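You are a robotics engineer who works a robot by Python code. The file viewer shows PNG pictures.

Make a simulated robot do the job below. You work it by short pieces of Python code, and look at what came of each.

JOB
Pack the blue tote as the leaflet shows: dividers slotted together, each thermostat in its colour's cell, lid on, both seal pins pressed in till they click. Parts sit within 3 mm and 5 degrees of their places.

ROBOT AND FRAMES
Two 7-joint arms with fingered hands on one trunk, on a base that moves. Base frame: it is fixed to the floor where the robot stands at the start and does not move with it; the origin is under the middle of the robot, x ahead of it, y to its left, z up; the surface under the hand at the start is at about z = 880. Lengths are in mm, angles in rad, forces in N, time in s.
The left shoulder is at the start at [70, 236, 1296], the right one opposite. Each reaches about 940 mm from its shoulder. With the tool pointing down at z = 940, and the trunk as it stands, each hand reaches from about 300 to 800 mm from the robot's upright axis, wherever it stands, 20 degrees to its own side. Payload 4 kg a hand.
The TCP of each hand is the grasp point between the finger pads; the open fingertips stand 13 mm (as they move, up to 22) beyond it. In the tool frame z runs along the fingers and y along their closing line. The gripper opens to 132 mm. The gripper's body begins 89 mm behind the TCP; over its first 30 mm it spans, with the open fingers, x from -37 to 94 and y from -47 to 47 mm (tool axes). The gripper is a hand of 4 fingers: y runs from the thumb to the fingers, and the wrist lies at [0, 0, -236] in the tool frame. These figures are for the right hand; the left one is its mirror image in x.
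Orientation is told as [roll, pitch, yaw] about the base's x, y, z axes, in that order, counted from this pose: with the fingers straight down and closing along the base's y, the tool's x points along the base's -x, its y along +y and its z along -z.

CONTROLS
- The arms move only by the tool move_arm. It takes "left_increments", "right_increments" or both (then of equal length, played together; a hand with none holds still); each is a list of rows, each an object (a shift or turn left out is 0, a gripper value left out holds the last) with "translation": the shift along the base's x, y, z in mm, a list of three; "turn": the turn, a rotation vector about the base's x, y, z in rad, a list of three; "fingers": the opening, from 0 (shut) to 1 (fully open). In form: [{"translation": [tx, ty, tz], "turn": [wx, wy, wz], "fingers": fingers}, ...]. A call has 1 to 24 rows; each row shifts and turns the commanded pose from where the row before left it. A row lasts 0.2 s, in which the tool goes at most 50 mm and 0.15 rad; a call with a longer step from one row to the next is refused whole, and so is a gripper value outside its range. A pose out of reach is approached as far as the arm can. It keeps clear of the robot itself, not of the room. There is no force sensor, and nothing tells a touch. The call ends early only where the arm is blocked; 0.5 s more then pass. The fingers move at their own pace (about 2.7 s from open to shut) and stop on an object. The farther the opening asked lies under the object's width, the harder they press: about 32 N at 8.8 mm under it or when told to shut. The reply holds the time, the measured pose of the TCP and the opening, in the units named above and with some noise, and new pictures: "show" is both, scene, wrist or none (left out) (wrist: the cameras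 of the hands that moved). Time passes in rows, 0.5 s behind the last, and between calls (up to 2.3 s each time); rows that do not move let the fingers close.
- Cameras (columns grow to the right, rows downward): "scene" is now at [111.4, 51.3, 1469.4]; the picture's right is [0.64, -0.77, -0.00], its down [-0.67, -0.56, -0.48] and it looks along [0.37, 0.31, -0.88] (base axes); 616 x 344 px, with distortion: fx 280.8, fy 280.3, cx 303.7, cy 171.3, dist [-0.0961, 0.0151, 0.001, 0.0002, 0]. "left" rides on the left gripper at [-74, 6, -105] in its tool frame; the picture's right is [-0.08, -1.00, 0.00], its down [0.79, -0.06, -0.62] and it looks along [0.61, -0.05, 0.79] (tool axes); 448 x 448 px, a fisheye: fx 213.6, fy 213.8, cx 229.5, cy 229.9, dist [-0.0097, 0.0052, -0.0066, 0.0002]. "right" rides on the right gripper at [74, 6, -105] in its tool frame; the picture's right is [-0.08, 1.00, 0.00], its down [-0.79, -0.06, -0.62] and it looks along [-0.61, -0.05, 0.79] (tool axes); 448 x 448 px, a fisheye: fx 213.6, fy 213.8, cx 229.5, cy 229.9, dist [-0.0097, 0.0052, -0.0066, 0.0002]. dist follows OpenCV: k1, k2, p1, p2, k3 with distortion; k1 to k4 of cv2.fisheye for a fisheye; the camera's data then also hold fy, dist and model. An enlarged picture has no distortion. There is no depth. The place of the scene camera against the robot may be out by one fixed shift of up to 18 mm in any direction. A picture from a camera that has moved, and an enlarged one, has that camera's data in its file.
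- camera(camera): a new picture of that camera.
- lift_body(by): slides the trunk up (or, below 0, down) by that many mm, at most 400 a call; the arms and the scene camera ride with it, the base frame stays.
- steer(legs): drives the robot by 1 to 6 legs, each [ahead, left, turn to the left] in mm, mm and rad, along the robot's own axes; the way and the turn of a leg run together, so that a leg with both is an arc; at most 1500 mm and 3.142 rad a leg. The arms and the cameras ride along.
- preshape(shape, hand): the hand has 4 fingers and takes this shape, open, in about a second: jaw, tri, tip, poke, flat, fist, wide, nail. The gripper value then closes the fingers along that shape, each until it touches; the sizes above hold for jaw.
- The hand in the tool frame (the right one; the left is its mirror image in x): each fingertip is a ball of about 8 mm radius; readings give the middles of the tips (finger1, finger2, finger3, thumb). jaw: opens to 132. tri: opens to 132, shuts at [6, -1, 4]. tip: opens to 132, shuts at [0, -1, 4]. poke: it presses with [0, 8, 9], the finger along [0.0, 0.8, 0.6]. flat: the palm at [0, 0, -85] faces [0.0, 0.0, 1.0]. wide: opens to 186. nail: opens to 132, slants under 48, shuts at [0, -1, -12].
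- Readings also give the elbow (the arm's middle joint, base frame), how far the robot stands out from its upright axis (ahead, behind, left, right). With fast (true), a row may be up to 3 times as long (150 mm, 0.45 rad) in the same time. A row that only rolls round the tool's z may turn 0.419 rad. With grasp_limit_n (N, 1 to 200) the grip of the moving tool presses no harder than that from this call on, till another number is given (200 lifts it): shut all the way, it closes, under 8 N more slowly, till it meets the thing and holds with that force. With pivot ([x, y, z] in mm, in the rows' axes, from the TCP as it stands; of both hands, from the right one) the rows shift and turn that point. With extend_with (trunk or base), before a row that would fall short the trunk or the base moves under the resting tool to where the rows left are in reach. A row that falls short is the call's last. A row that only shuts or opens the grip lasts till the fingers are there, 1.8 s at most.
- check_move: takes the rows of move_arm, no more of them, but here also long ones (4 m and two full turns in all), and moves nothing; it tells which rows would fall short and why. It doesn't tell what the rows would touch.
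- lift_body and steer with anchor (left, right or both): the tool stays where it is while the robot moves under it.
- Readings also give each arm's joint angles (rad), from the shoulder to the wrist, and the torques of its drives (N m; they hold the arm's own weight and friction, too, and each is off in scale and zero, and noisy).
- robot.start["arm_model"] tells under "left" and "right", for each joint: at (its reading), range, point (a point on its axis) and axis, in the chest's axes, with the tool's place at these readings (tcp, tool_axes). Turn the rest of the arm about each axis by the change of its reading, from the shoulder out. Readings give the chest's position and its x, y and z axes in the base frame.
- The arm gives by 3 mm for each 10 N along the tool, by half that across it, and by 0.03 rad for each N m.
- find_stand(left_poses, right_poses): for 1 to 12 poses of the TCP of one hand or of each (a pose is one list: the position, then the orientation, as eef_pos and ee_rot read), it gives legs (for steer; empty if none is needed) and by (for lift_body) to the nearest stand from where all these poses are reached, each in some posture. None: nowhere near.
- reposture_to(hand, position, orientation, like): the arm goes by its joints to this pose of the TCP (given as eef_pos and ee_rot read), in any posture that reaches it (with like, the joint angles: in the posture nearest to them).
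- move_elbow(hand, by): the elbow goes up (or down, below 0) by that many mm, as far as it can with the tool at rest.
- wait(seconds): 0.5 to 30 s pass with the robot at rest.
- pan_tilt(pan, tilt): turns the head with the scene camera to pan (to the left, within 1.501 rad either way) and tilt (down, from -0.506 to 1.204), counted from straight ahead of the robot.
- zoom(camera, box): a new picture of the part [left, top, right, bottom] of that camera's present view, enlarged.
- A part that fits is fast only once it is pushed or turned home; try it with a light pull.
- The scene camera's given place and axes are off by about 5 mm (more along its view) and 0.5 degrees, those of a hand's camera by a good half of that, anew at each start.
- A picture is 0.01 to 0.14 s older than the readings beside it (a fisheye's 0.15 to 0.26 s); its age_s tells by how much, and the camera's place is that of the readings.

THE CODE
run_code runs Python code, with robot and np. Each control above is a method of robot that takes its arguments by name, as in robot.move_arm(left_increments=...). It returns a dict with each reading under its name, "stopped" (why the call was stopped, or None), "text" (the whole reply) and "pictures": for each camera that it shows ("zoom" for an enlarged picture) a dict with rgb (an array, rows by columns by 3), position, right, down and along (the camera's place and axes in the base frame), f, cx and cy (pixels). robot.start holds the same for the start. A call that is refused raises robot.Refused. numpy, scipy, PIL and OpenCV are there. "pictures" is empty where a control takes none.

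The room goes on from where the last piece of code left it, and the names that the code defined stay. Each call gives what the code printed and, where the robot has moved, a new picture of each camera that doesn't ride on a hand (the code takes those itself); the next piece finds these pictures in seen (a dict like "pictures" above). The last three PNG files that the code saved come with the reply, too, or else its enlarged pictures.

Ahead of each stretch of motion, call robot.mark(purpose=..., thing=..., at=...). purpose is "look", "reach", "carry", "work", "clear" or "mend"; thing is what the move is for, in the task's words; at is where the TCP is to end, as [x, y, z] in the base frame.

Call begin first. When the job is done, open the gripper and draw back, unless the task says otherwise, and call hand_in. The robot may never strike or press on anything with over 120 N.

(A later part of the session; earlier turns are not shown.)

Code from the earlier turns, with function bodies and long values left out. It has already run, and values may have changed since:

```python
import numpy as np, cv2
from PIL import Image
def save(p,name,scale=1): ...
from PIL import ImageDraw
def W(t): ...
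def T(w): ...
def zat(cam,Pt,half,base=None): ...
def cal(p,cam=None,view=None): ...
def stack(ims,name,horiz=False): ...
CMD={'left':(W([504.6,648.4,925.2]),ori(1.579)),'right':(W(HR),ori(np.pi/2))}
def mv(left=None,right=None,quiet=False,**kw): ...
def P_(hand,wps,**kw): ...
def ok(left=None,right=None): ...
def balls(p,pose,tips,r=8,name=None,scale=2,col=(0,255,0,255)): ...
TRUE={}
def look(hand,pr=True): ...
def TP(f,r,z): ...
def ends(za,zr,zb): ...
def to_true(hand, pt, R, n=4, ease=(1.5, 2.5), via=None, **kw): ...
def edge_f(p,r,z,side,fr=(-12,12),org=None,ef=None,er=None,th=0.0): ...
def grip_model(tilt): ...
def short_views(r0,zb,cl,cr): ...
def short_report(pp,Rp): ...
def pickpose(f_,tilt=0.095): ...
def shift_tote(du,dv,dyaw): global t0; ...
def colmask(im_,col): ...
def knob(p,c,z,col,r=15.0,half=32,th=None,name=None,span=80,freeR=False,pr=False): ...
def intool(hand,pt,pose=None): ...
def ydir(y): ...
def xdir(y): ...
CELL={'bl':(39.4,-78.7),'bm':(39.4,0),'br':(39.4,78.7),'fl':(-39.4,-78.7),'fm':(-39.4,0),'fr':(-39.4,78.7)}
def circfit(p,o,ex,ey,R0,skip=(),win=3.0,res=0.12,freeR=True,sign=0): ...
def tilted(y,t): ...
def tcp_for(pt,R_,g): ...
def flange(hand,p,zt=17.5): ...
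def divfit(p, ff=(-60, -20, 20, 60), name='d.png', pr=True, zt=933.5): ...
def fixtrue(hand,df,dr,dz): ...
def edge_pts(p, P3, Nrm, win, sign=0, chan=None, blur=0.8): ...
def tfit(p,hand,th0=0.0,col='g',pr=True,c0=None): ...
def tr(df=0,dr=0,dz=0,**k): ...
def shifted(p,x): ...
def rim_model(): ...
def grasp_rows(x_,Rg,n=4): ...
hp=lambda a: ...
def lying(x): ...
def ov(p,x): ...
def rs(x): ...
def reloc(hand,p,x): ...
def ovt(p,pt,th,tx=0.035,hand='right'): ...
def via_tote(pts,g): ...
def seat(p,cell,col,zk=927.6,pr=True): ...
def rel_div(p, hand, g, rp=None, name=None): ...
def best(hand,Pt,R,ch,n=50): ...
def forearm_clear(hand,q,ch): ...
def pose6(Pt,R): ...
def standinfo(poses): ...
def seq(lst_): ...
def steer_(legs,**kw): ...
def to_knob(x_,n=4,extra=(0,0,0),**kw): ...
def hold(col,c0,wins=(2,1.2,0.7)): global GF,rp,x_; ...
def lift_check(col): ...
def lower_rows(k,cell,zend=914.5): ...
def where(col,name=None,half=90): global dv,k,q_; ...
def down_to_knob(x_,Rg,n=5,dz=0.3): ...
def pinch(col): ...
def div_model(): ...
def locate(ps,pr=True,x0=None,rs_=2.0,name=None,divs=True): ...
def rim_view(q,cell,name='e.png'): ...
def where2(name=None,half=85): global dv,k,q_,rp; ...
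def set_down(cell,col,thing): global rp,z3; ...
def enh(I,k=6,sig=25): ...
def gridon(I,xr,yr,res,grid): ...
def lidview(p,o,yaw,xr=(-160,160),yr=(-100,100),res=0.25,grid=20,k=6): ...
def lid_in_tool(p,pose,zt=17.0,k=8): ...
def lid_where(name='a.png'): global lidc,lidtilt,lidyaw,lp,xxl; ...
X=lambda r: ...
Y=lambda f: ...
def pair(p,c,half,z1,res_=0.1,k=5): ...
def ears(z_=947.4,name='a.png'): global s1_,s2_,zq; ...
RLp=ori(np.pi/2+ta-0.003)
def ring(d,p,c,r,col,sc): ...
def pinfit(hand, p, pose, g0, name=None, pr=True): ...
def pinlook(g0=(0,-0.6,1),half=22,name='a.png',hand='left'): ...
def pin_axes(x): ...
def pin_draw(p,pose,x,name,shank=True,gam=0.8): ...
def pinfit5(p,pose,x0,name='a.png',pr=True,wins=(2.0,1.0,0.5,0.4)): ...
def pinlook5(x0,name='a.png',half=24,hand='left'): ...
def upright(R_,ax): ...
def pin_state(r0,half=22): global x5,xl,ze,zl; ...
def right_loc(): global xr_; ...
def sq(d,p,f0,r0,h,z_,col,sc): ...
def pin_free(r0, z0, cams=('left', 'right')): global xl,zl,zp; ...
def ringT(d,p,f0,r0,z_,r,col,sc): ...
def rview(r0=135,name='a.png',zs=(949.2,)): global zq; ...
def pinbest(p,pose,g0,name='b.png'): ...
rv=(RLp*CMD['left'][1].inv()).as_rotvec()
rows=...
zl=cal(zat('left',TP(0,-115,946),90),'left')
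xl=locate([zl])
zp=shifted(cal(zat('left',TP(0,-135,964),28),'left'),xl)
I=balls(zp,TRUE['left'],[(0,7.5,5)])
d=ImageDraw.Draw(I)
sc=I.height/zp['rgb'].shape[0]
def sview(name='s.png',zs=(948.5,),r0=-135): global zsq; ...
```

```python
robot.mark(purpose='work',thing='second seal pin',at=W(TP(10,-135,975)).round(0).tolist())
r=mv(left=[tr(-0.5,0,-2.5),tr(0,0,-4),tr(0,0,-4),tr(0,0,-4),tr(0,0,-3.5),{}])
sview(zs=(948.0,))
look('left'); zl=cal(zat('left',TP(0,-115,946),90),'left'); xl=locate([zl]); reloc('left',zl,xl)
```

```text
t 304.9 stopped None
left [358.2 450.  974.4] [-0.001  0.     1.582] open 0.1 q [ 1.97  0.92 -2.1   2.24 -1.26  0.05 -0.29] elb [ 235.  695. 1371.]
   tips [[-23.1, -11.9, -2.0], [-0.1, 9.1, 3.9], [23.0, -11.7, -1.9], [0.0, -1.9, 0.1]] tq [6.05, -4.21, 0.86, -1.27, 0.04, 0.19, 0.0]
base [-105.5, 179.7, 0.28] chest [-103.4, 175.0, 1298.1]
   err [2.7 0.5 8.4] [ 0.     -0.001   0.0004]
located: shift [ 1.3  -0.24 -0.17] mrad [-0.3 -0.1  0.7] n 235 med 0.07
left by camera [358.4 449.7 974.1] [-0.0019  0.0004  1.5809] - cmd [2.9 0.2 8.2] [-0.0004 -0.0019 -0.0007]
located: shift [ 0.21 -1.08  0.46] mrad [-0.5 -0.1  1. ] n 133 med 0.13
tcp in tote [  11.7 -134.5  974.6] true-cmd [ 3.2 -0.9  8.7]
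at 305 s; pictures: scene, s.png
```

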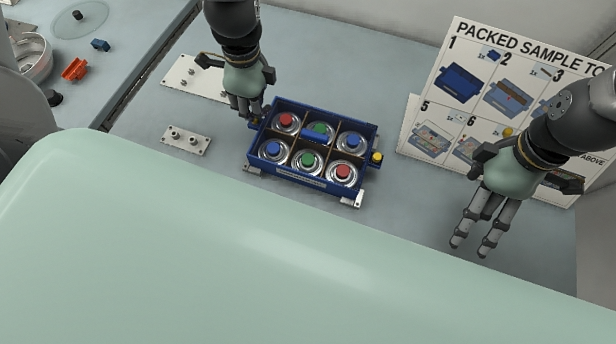

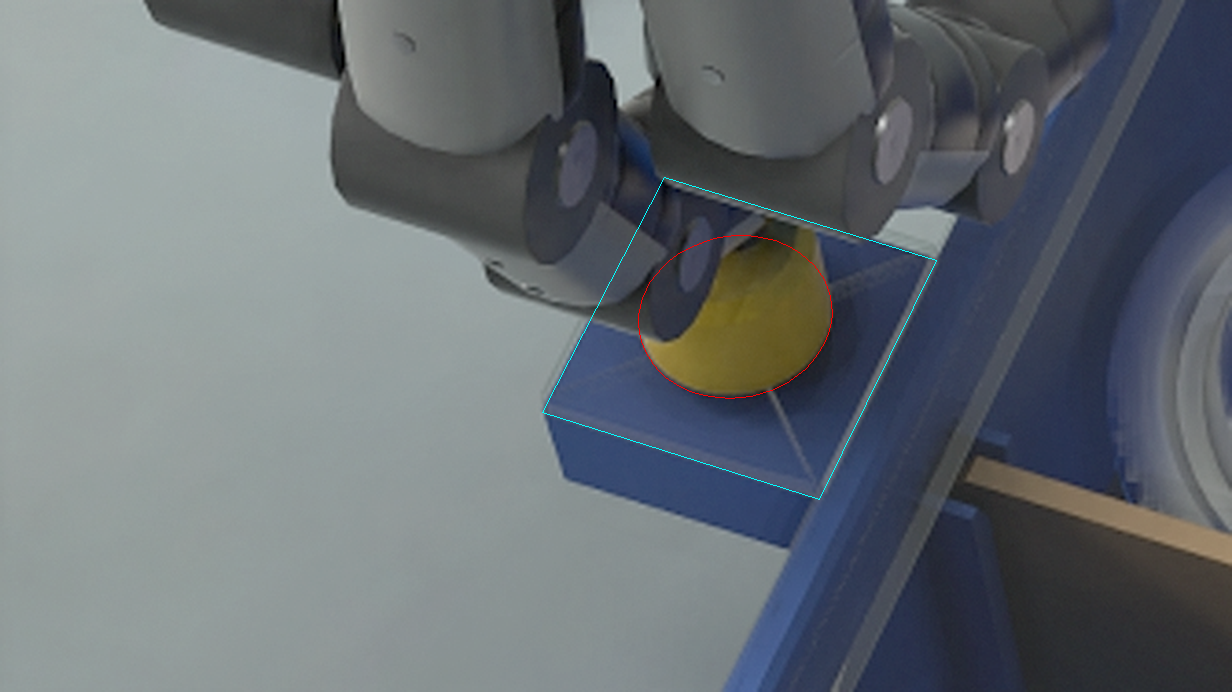

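```python
r=mv(left=[tr(0,0,-1.8),{}]); sview(name='s1.png',zs=(948.0,))
robot.mark(purpose='work',thing='second seal pin',at=W(TP(0,-135,962)).round(0).tolist())
rows=[tr(0,0,8),tr(0,0,7),tr(-2.4,0,1,fingers=30/132),tr(-3.5,0,0),tr(-3.6,0,0),{},{}]
r=mv(left=rows,grasp_limit_n=12)
xp=pin_free(-135,959.8)
sview(name='s2.png',zs=(948.0,))
```

```text
t 305.5 stopped None
left [358.4 450.  974.1] [0.    0.    1.582] open 0.1 q [ 1.96  0.91 -2.1   2.24 -1.26  0.06 -0.29] elb [ 236.  694. 1373.]
   tips [[-23.1, -11.9, -2.0], [-0.5, 9.9, 2.6], [23.0, -11.7, -1.9], [0.0, -1.9, 0.1]] tq [5.63, -4.61, 0.8, -0.95, 0.75, 0.26, 0.01]
base [-105.5, 179.7, 0.28] chest [-105.0, 175.7, 1298.1]
   err [2.9 0.4 9.9] [-0.     -0.      0.0004]
located: shift [ 1.38 -0.22 -0.14] mrad [-0.3 -0.1  0.6] n 237 med 0.07
t 306.9 stopped None
left [344.9 450.  980.3] [0.005 0.001 1.583] open 29.0 q [ 1.99  0.93 -2.11  2.29 -1.26  0.06 -0.26] elb [ 232.  696. 1378.]
   tips [[-22.9, 22.5, 5.4], [0.0, 23.4, 5.2], [22.7, 23.3, 4.9], [0.2, -24.2, 3.5]] tq [14.63, -4.1, 6.54, -1.24, -0.11, 0.31, 0.0]
base [-105.5, 179.6, 0.28] chest [-102.3, 176.9, 1298.3]
   err [-1.1  0.6  0.1] [-0.0011  0.005   0.0014]
left by camera [347.7 450.5 980. ] [0.0035 0.0007 1.5827] - cmd [ 1.7  1.1 -0.1] [-0.0008  0.0035  0.0011]
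located: shift [ 0.47 -1.43 -0.35] mrad [ 0.8 -0.6  0.7] n 205 med 0.11
tcp in tote [   1.2 -135.2  979.6] true-cmd [ 2.3 -0.3 -0.5]
pin [ 0.35  1.31 19.49] axis [-0.01  -0.001  1.   ] tilt deg [ 0.1 -0.6] n 125 res 0.019 tip [ 0.1  1.3 46.5]
0 [  -0.1 -134.8  960.1]
11 [  -0.2 -134.9  949.1]
located: shift [ 1.22 -0.28  0.08] mrad [-0.3 -0.1  0.6] n 244 med 0.06
at 307 s; pictures: scene, s1.png, b.png, s2.png
```

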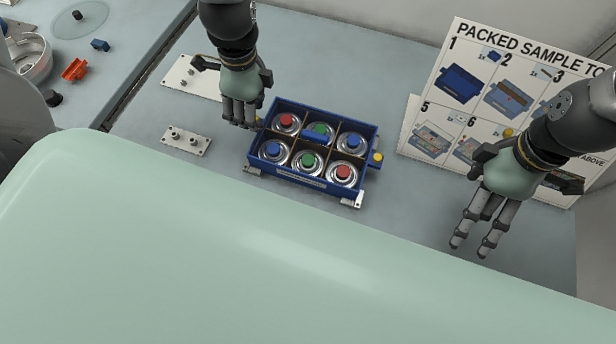

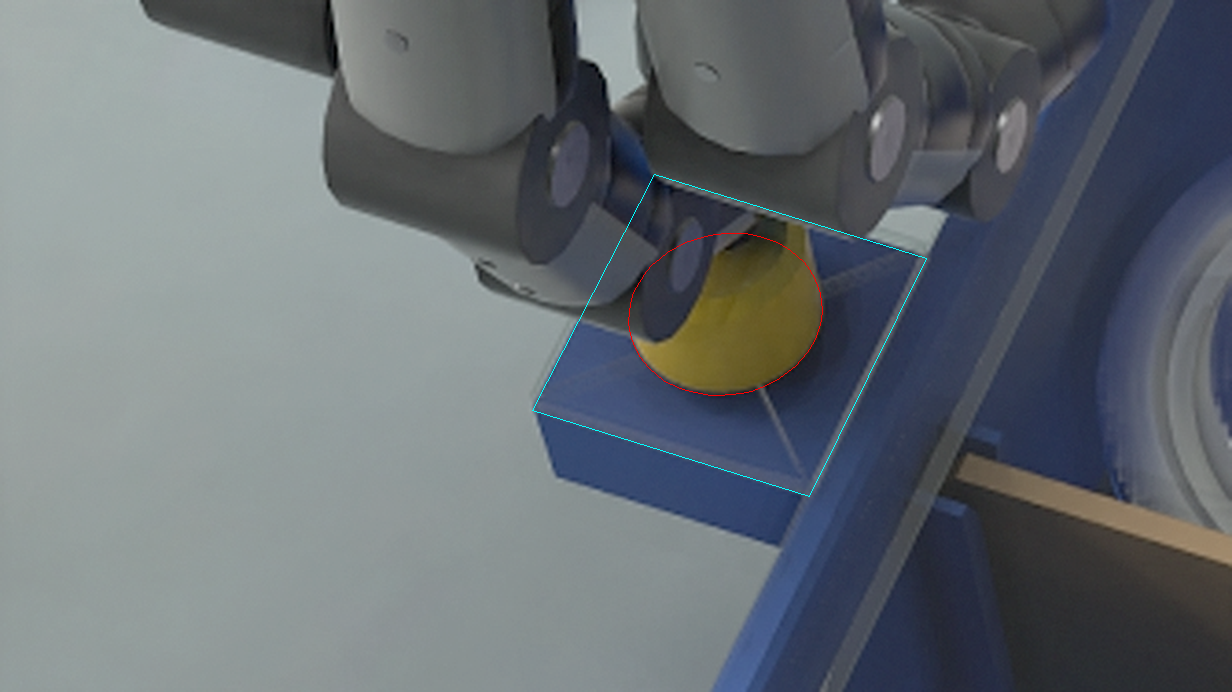

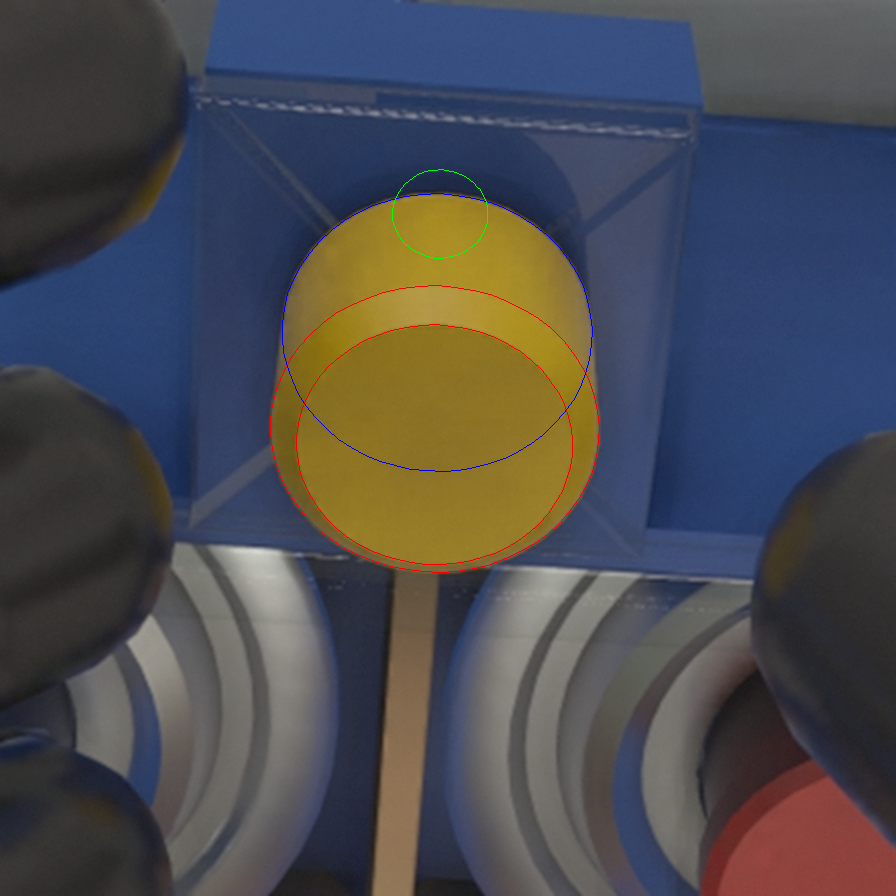

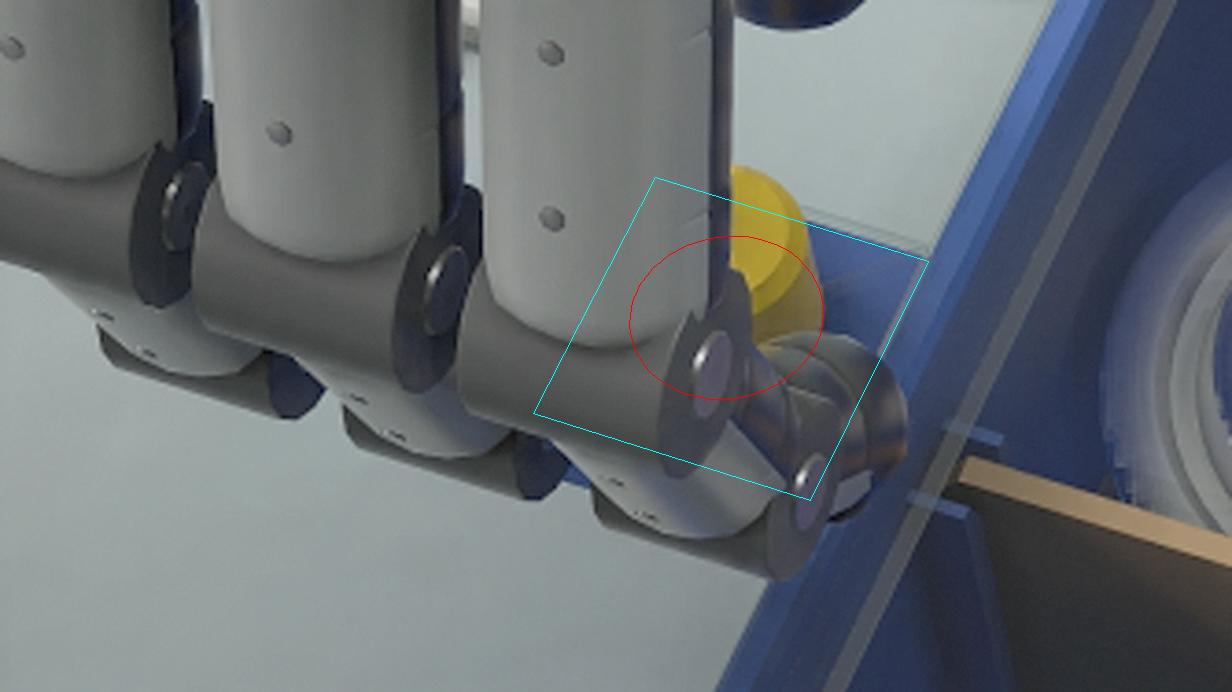

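```python
rows=[tr(-1.0,0.2,-6,fingers=26/132),tr(0,0,-7),tr(0,0,-3.6),tr(0,0,-1.4),dict(fingers=11/132),{}]
r=mv(left=rows,grasp_limit_n=12)
xp=pin_free(-135,959.8); Image.open('b.png').save('c.png')
r=mv(left=[tr(0,0,2.0),tr(0,0,2.5),{}])
xp=pin_free(-135,959.8)
stack([Image.open(n).resize((600,600)) for n in ('c.png','b.png')],'b.png',horiz=True)
sview(name='s2.png',zs=(948.0,))
```

```text
t 309.4 stopped None
left [345.8 449.1 962.4] [0.006 0.001 1.583] open 12.9 q [ 1.95  0.92 -2.12  2.27 -1.24  0.02 -0.27] elb [ 236.  696. 1369.]
   tips [[-23.0, 8.9, 3.3], [0.1, 16.9, 6.4], [22.7, 9.5, 3.1], [0.1, -14.3, 3.9]] tq [13.49, -4.46, 5.33, -0.86, -0.29, 0.44, 0.13]
base [-105.4, 179.7, 0.28] chest [-102.1, 176.7, 1298.3]
   err [ 0.8 -0.1  0.2] [-0.0011  0.006   0.0014]
left by camera [346.  449.4 962.7] [0.0057 0.0024 1.582 ] - cmd [1.  0.1 0.6] [-0.0025  0.0057  0.0004]
located: shift [ 1.39 -0.09  0.33] mrad [ 0.6 -0.5  1.8] n 145 med 0.14
tcp in tote [   0.5 -135.4  963. ] true-cmd [2.6 0.1 0.9]
pin [-0.13  1.22  2.32] axis [-0.013 -0.039  0.999] tilt deg [ 2.2 -0.7] n 141 res 0.017 tip [-0.5  0.2 29.3]
0 [  -0.7 -135.5  960.7]
11 [  -0.3 -135.6  949.7]
t 310.5 stopped None
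left [343.9 451.  963.6] [0.005 0.001 1.583] open 12.9 q [ 1.95  0.93 -2.12  2.28 -1.25  0.02 -0.27] elb [ 235.  694. 1370.]
   tips [[-23.0, 11.0, 2.5], [0.0, 15.5, 5.8], [23.2, 11.7, 3.7], [0.2, -15.5, 2.8]] tq [15.7, -3.4, 6.81, -0.93, -0.56, 0.52, 0.06]
base [-105.5, 179.6, 0.28] chest [-101.2, 177.1, 1298.9]
   err [-1.1  1.8 -3.1] [-0.0011  0.005   0.0014]
left by camera [345.9 450.8 965.7] [0.0034 0.0005 1.5819] - cmd [ 0.9  1.6 -0.9] [-0.0005  0.0033  0.0003]
located: shift [ 0.45 -1.47 -0.27] mrad [ 0.6 -0.1  1.1] n 149 med 0.15
tcp in tote [  -0.6 -135.5  965.4] true-cmd [ 1.4  0.2 -1.3]
pin [0.14 0.18 4.93] axis [-0.001 -0.034  0.999] tilt deg [ 2. -0.] n 128 res 0.02 tip [ 0.1 -0.7 31.9]
0 [  -0.8 -135.3  960.5]
11 [  -0.5 -135.3  949.5]
located: shift [ 1.2  -0.38  0.11] mrad [-0.3 -0.1  0.6] n 239 med 0.07
at 310 s; pictures: scene, c.png, b.png, s2.png
```

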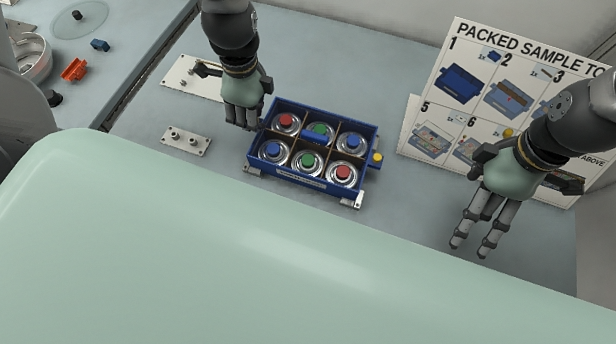

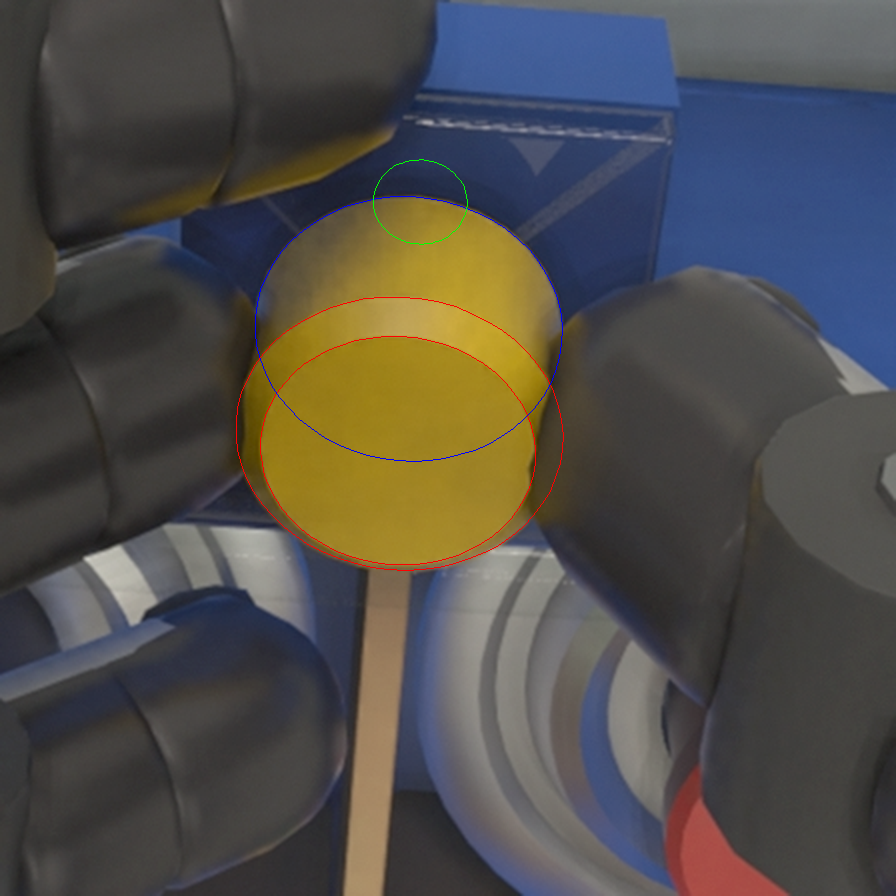

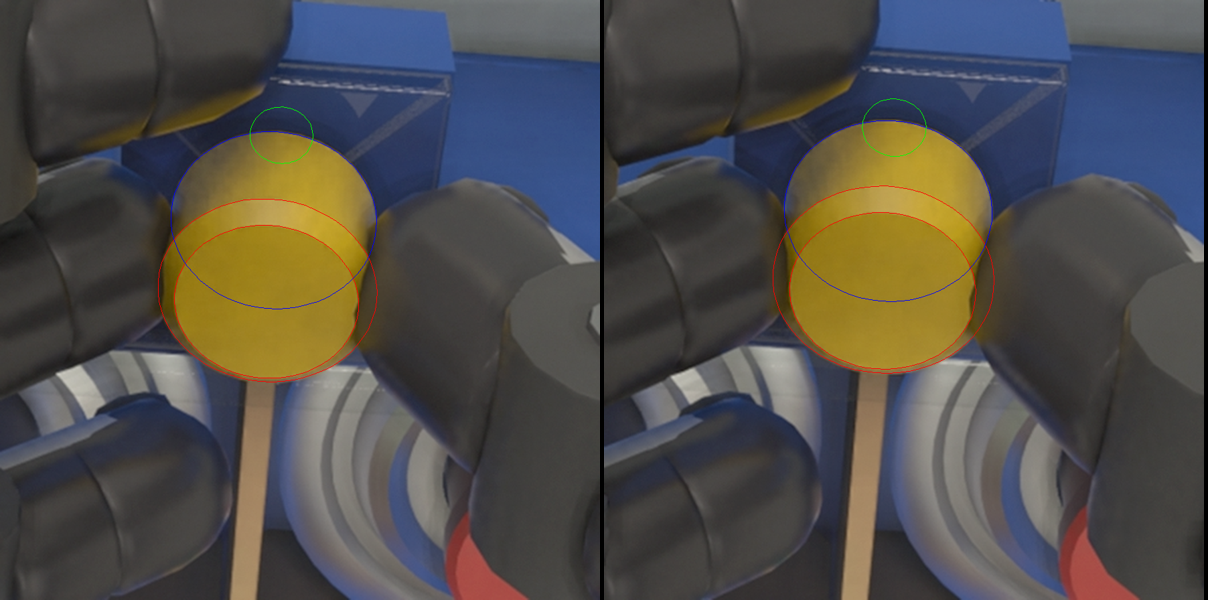

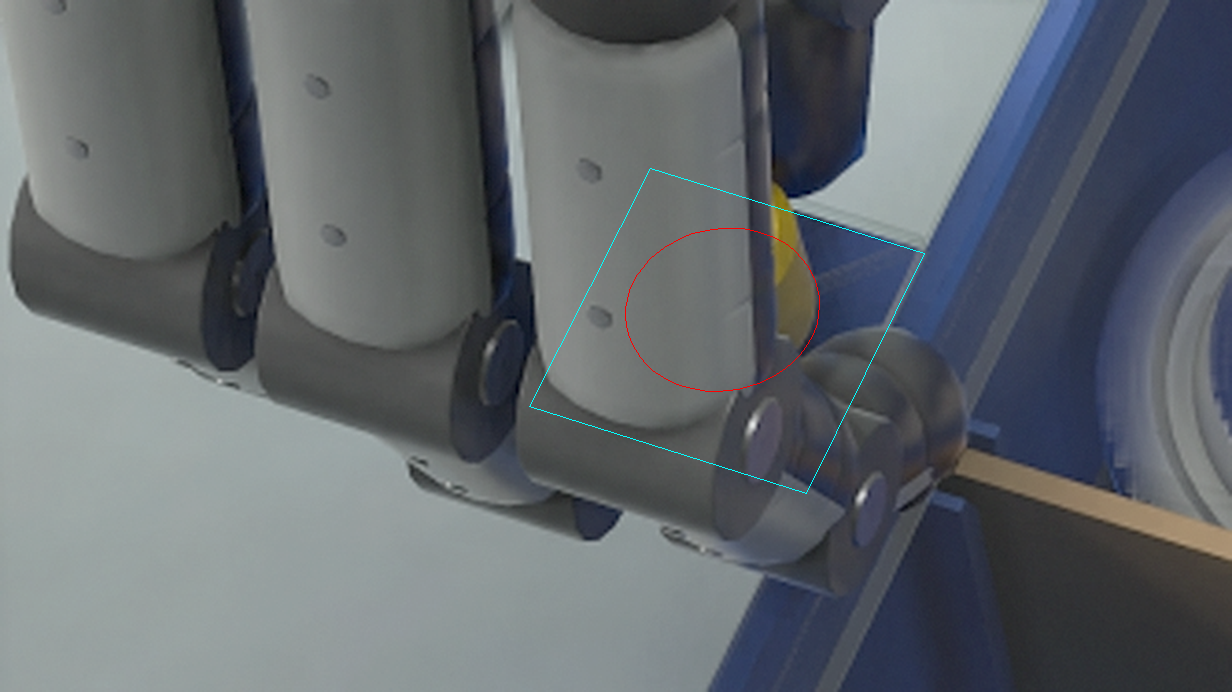

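```python
st=T(CMD['left'][0]); endp=np.array([410,570,1040.])
rowsL=P_('left',[(st+[0,0,30],RLp),(endp,RLp)],blend=20,vmax=34,fingers=1.0,fing_from=1)+[{}]*4
rowsR=[dict(fingers=1.0)]+[{}]*(len(rowsL)-1)
print(len(rowsL),ok(left=[dict(fingers=32/132)]+rowsL))
if ok(left=rowsL,right=rowsR):
    robot.mark(purpose='clear',thing='second seal pin',at=W(endp).round(0).tolist())
    r=mv(left=[dict(fingers=32/132)],quiet=True)
    r=mv(left=rowsL,right=rowsR)
    zs=cal(zat('scene',TP(0,0,940),120),'scene',view='nowscene'); save(zs,'s.png',2)
    sview(name='s1.png',zs=(948.0,)); sview(name='s2.png',zs=(948.0,),r0=135)
    stack([Image.open(n).crop((400,100,1050,600)) for n in ('s1.png',)]+[Image.open('s2.png').crop((250,50,900,650))],'a.png',horiz=True)
    Image.open('s.png').save('s.png')
```

```text
11 True
t 314.7 stopped None
left [ 408.9  570.9 1037.8] [0.005 0.001 1.583] open 131.6 q [ 2.21  1.09 -2.21  1.98 -1.4   0.23 -0.75] elb [ 173.  731. 1393.]
   tips [[-22.7, 73.4, 5.7], [-0.1, 73.4, 4.9], [22.7, 73.7, 4.6], [0.5, -76.3, 3.5]] tq [13.92, -7.98, 7.55, -2.68, -0.14, 0.25, 0.0]
base [-105.5, 179.7, 0.28] chest [-102.4, 177.2, 1298.2]
   err [-1.1  0.9 -2.2] [-0.0011  0.005   0.0014]
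t 314.7 stopped None
right [ 308.5    9.8 1013. ] [0.005 0.002 1.575] open 132.3 q [ 2.04  0.78 -2.    2.44 -1.26  0.14  0.04] elb [ 263. -260. 1407.]
   tips [[23.3, 103.0, -13.3], [0.0, 74.2, 5.5], [-23.2, 102.2, -11.5], [-0.6, -75.9, 4.2]] tq [13.74, -1.37, 6.41, -0.33, -0.02, -0.03, -0.19]
base [-105.5, 179.7, 0.28] chest [-102.4, 177.2, 1298.2]
   err [ 2.6 -0.2  1.1] [-0.002   0.005   0.0042]
located: shift [ 1.11 -0.32  0.17] mrad [-0.3 -0.1  0.6] n 248 med 0.06
located: shift [ 1.08 -0.33  0.18] mrad [-0.3 -0.1  0.6] n 248 med 0.06
at 315 s; pictures: scene, s2.png, a.png, s.png
```

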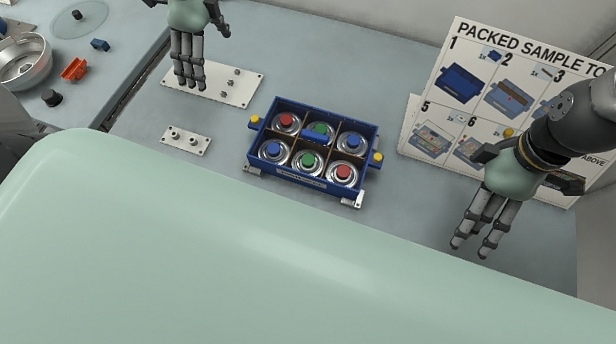

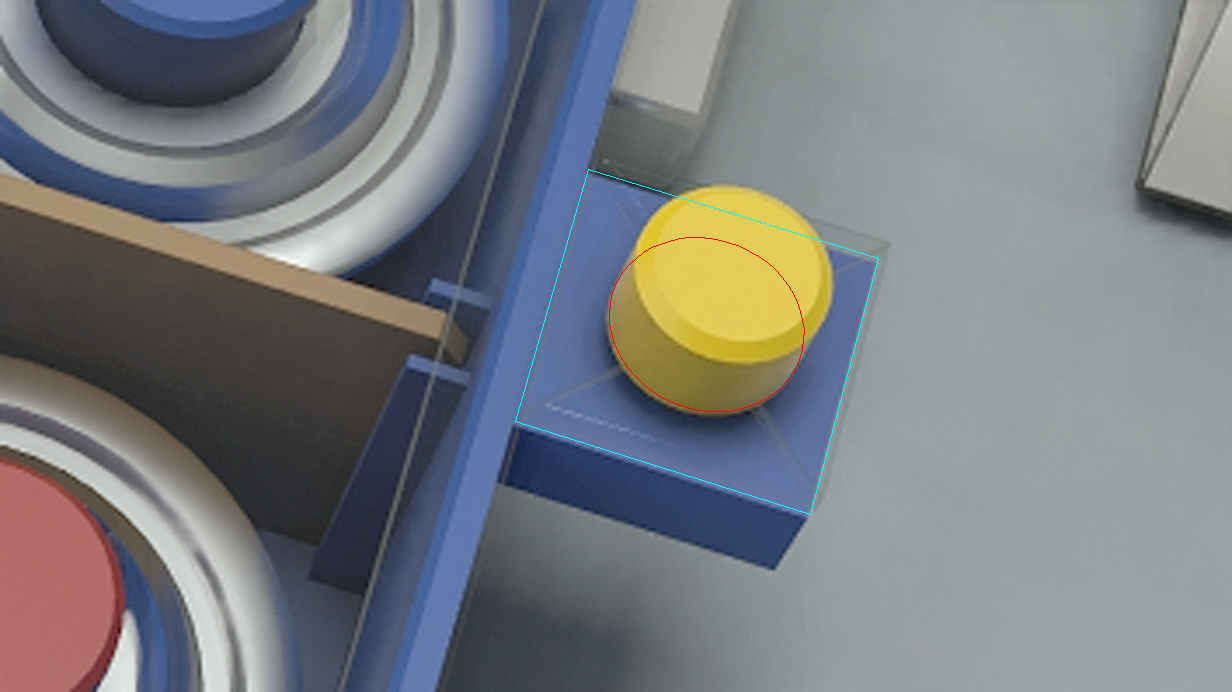

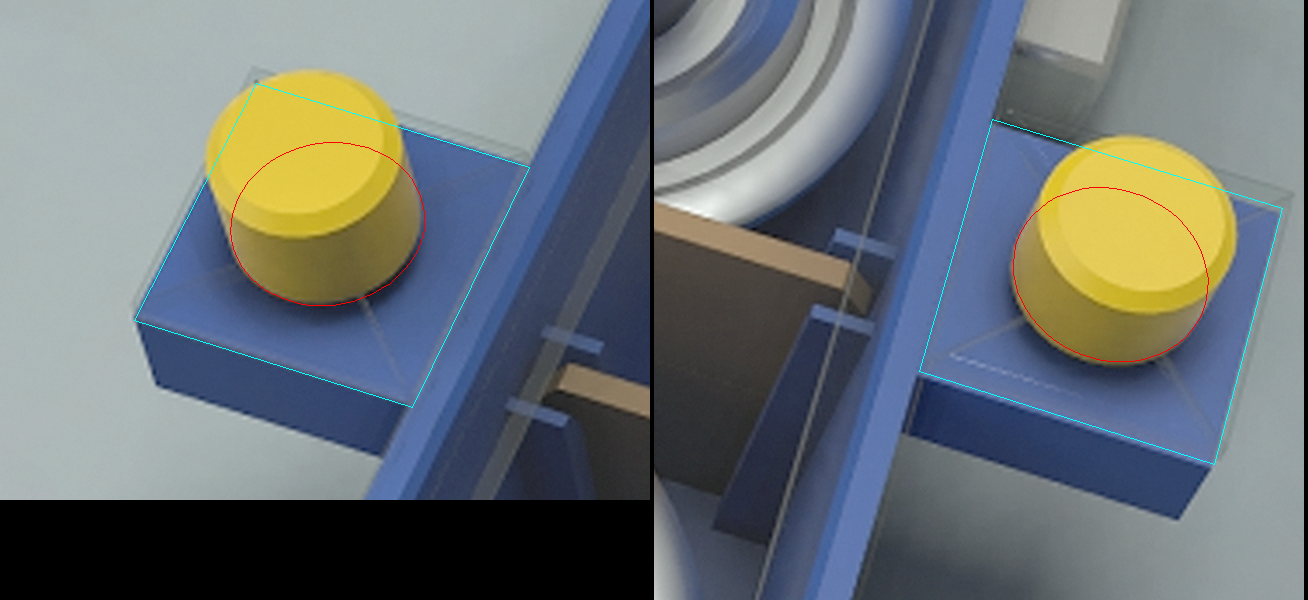

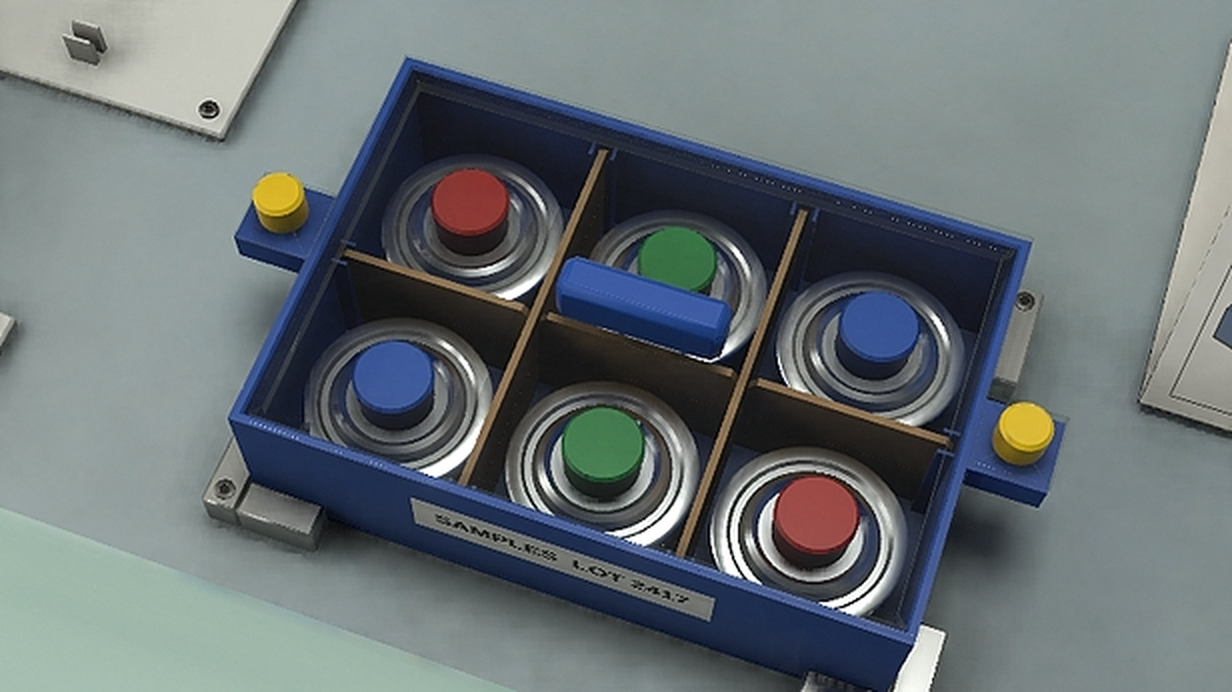

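```python
print(CELL)
zs1=cal(zat('scene',TP(0,-115,948),62),'scene',view='nowscene'); zs2=cal(zat('scene',TP(0,115,948),62),'scene',view='nowscene'); xs_=locate([zs1,zs2])
ims=[]
for cname,(f0,r0) in CELL.items():
    col='g' if abs(r0)<20 else ('r' if f0*r0<0 else 'b')
    z_=shifted(cal(zat('scene',TP(f0,r0,929),34),'scene',view='nowscene'),xs_)
    try: seat(z_,cname,col,929.3); ims.append(knob.img)
    except Exception as e: print(cname,'fail',e)
stack(ims,'a.png',horiz=True)
w=robot.camera(camera='scene')['pictures']['scene']; save(w,'s.png',2)
```

```text
{'bl': (39.35, -78.8), 'bm': (39.4, 0), 'br': (39.35, 78.8), 'fl': (-39.35, -78.8), 'fm': (-39.4, 0), 'fr': (-39.35, 78.8)}
located: shift [ 1.11 -0.32  0.14] mrad [-0.3 -0.1  0.5] n 248 med 0.06
bl off (f,r) [-0.6 -0.9] free fit [-1.  -0.7] cam at [-289.   75. 1461.]
bm off (f,r) [0.7 1.3] free fit [0.5 1.3] cam at [-289.   75. 1461.]
br off (f,r) [-0.6 -0.2] free fit [-7.1 -0.2] cam at [-289.   75. 1461.]
fl off (f,r) [-0.  -0.5] free fit [-4.8  1.5] cam at [-289.   75. 1461.]
fm off (f,r) [-0.4  0.3] free fit [-0.8  0.3] cam at [-289.   75. 1461.]
fr off (f,r) [-0.9 -0.5] free fit [-1.  -0.5] cam at [-289.   75. 1461.]
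at 315 s; pictures: a.png, s.png
```

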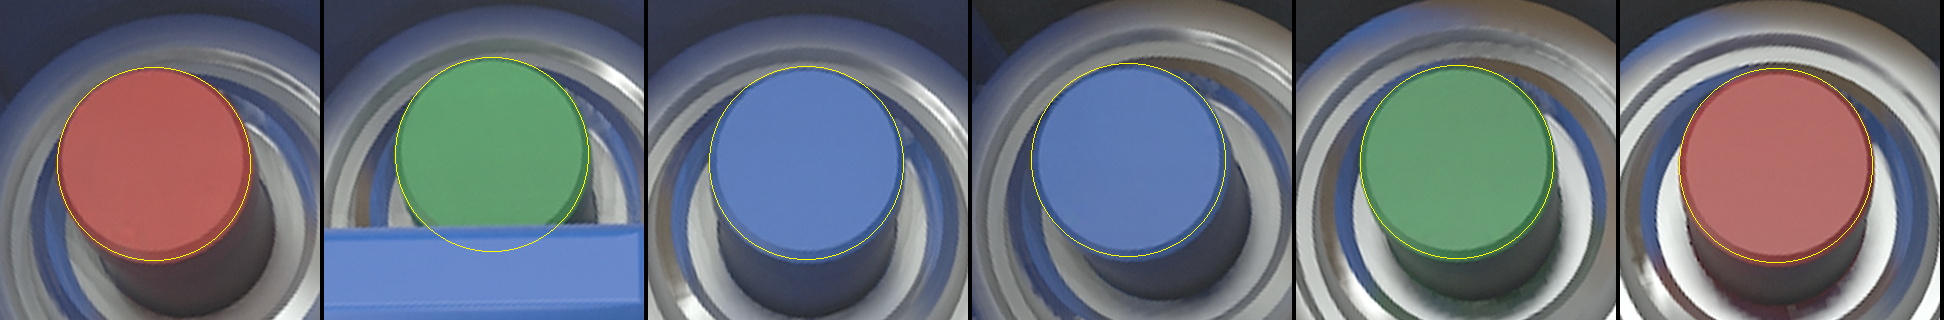

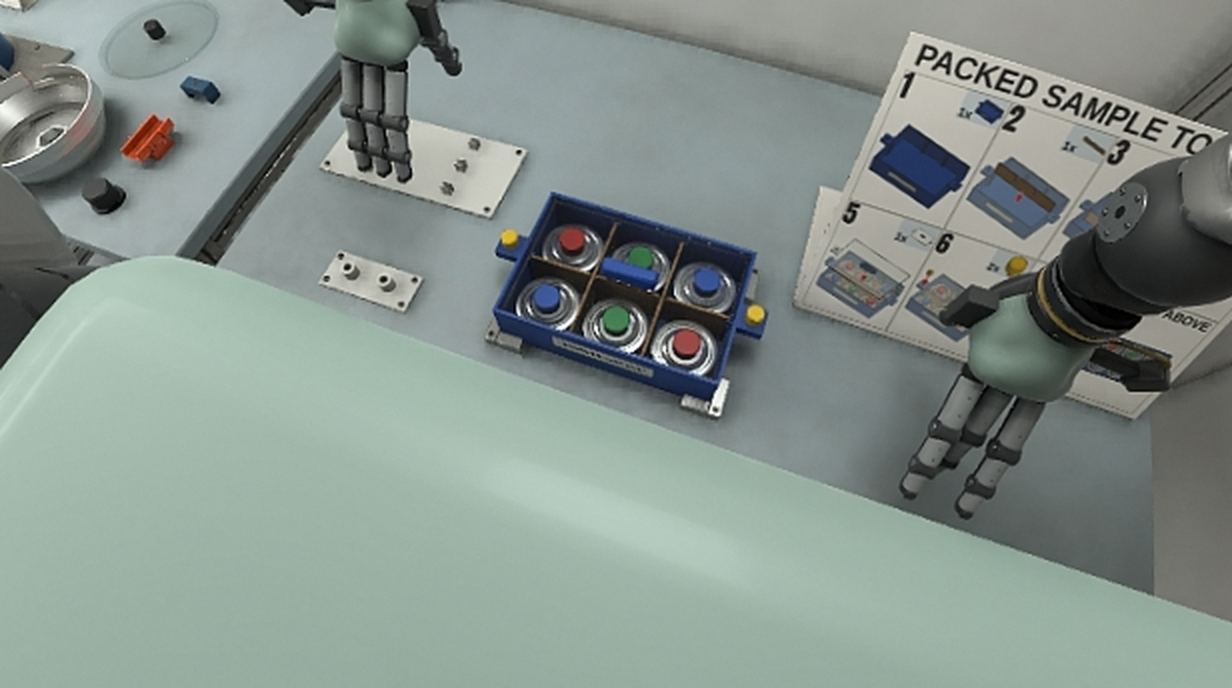

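Request:
hand_in()

```text
Handed in.
```

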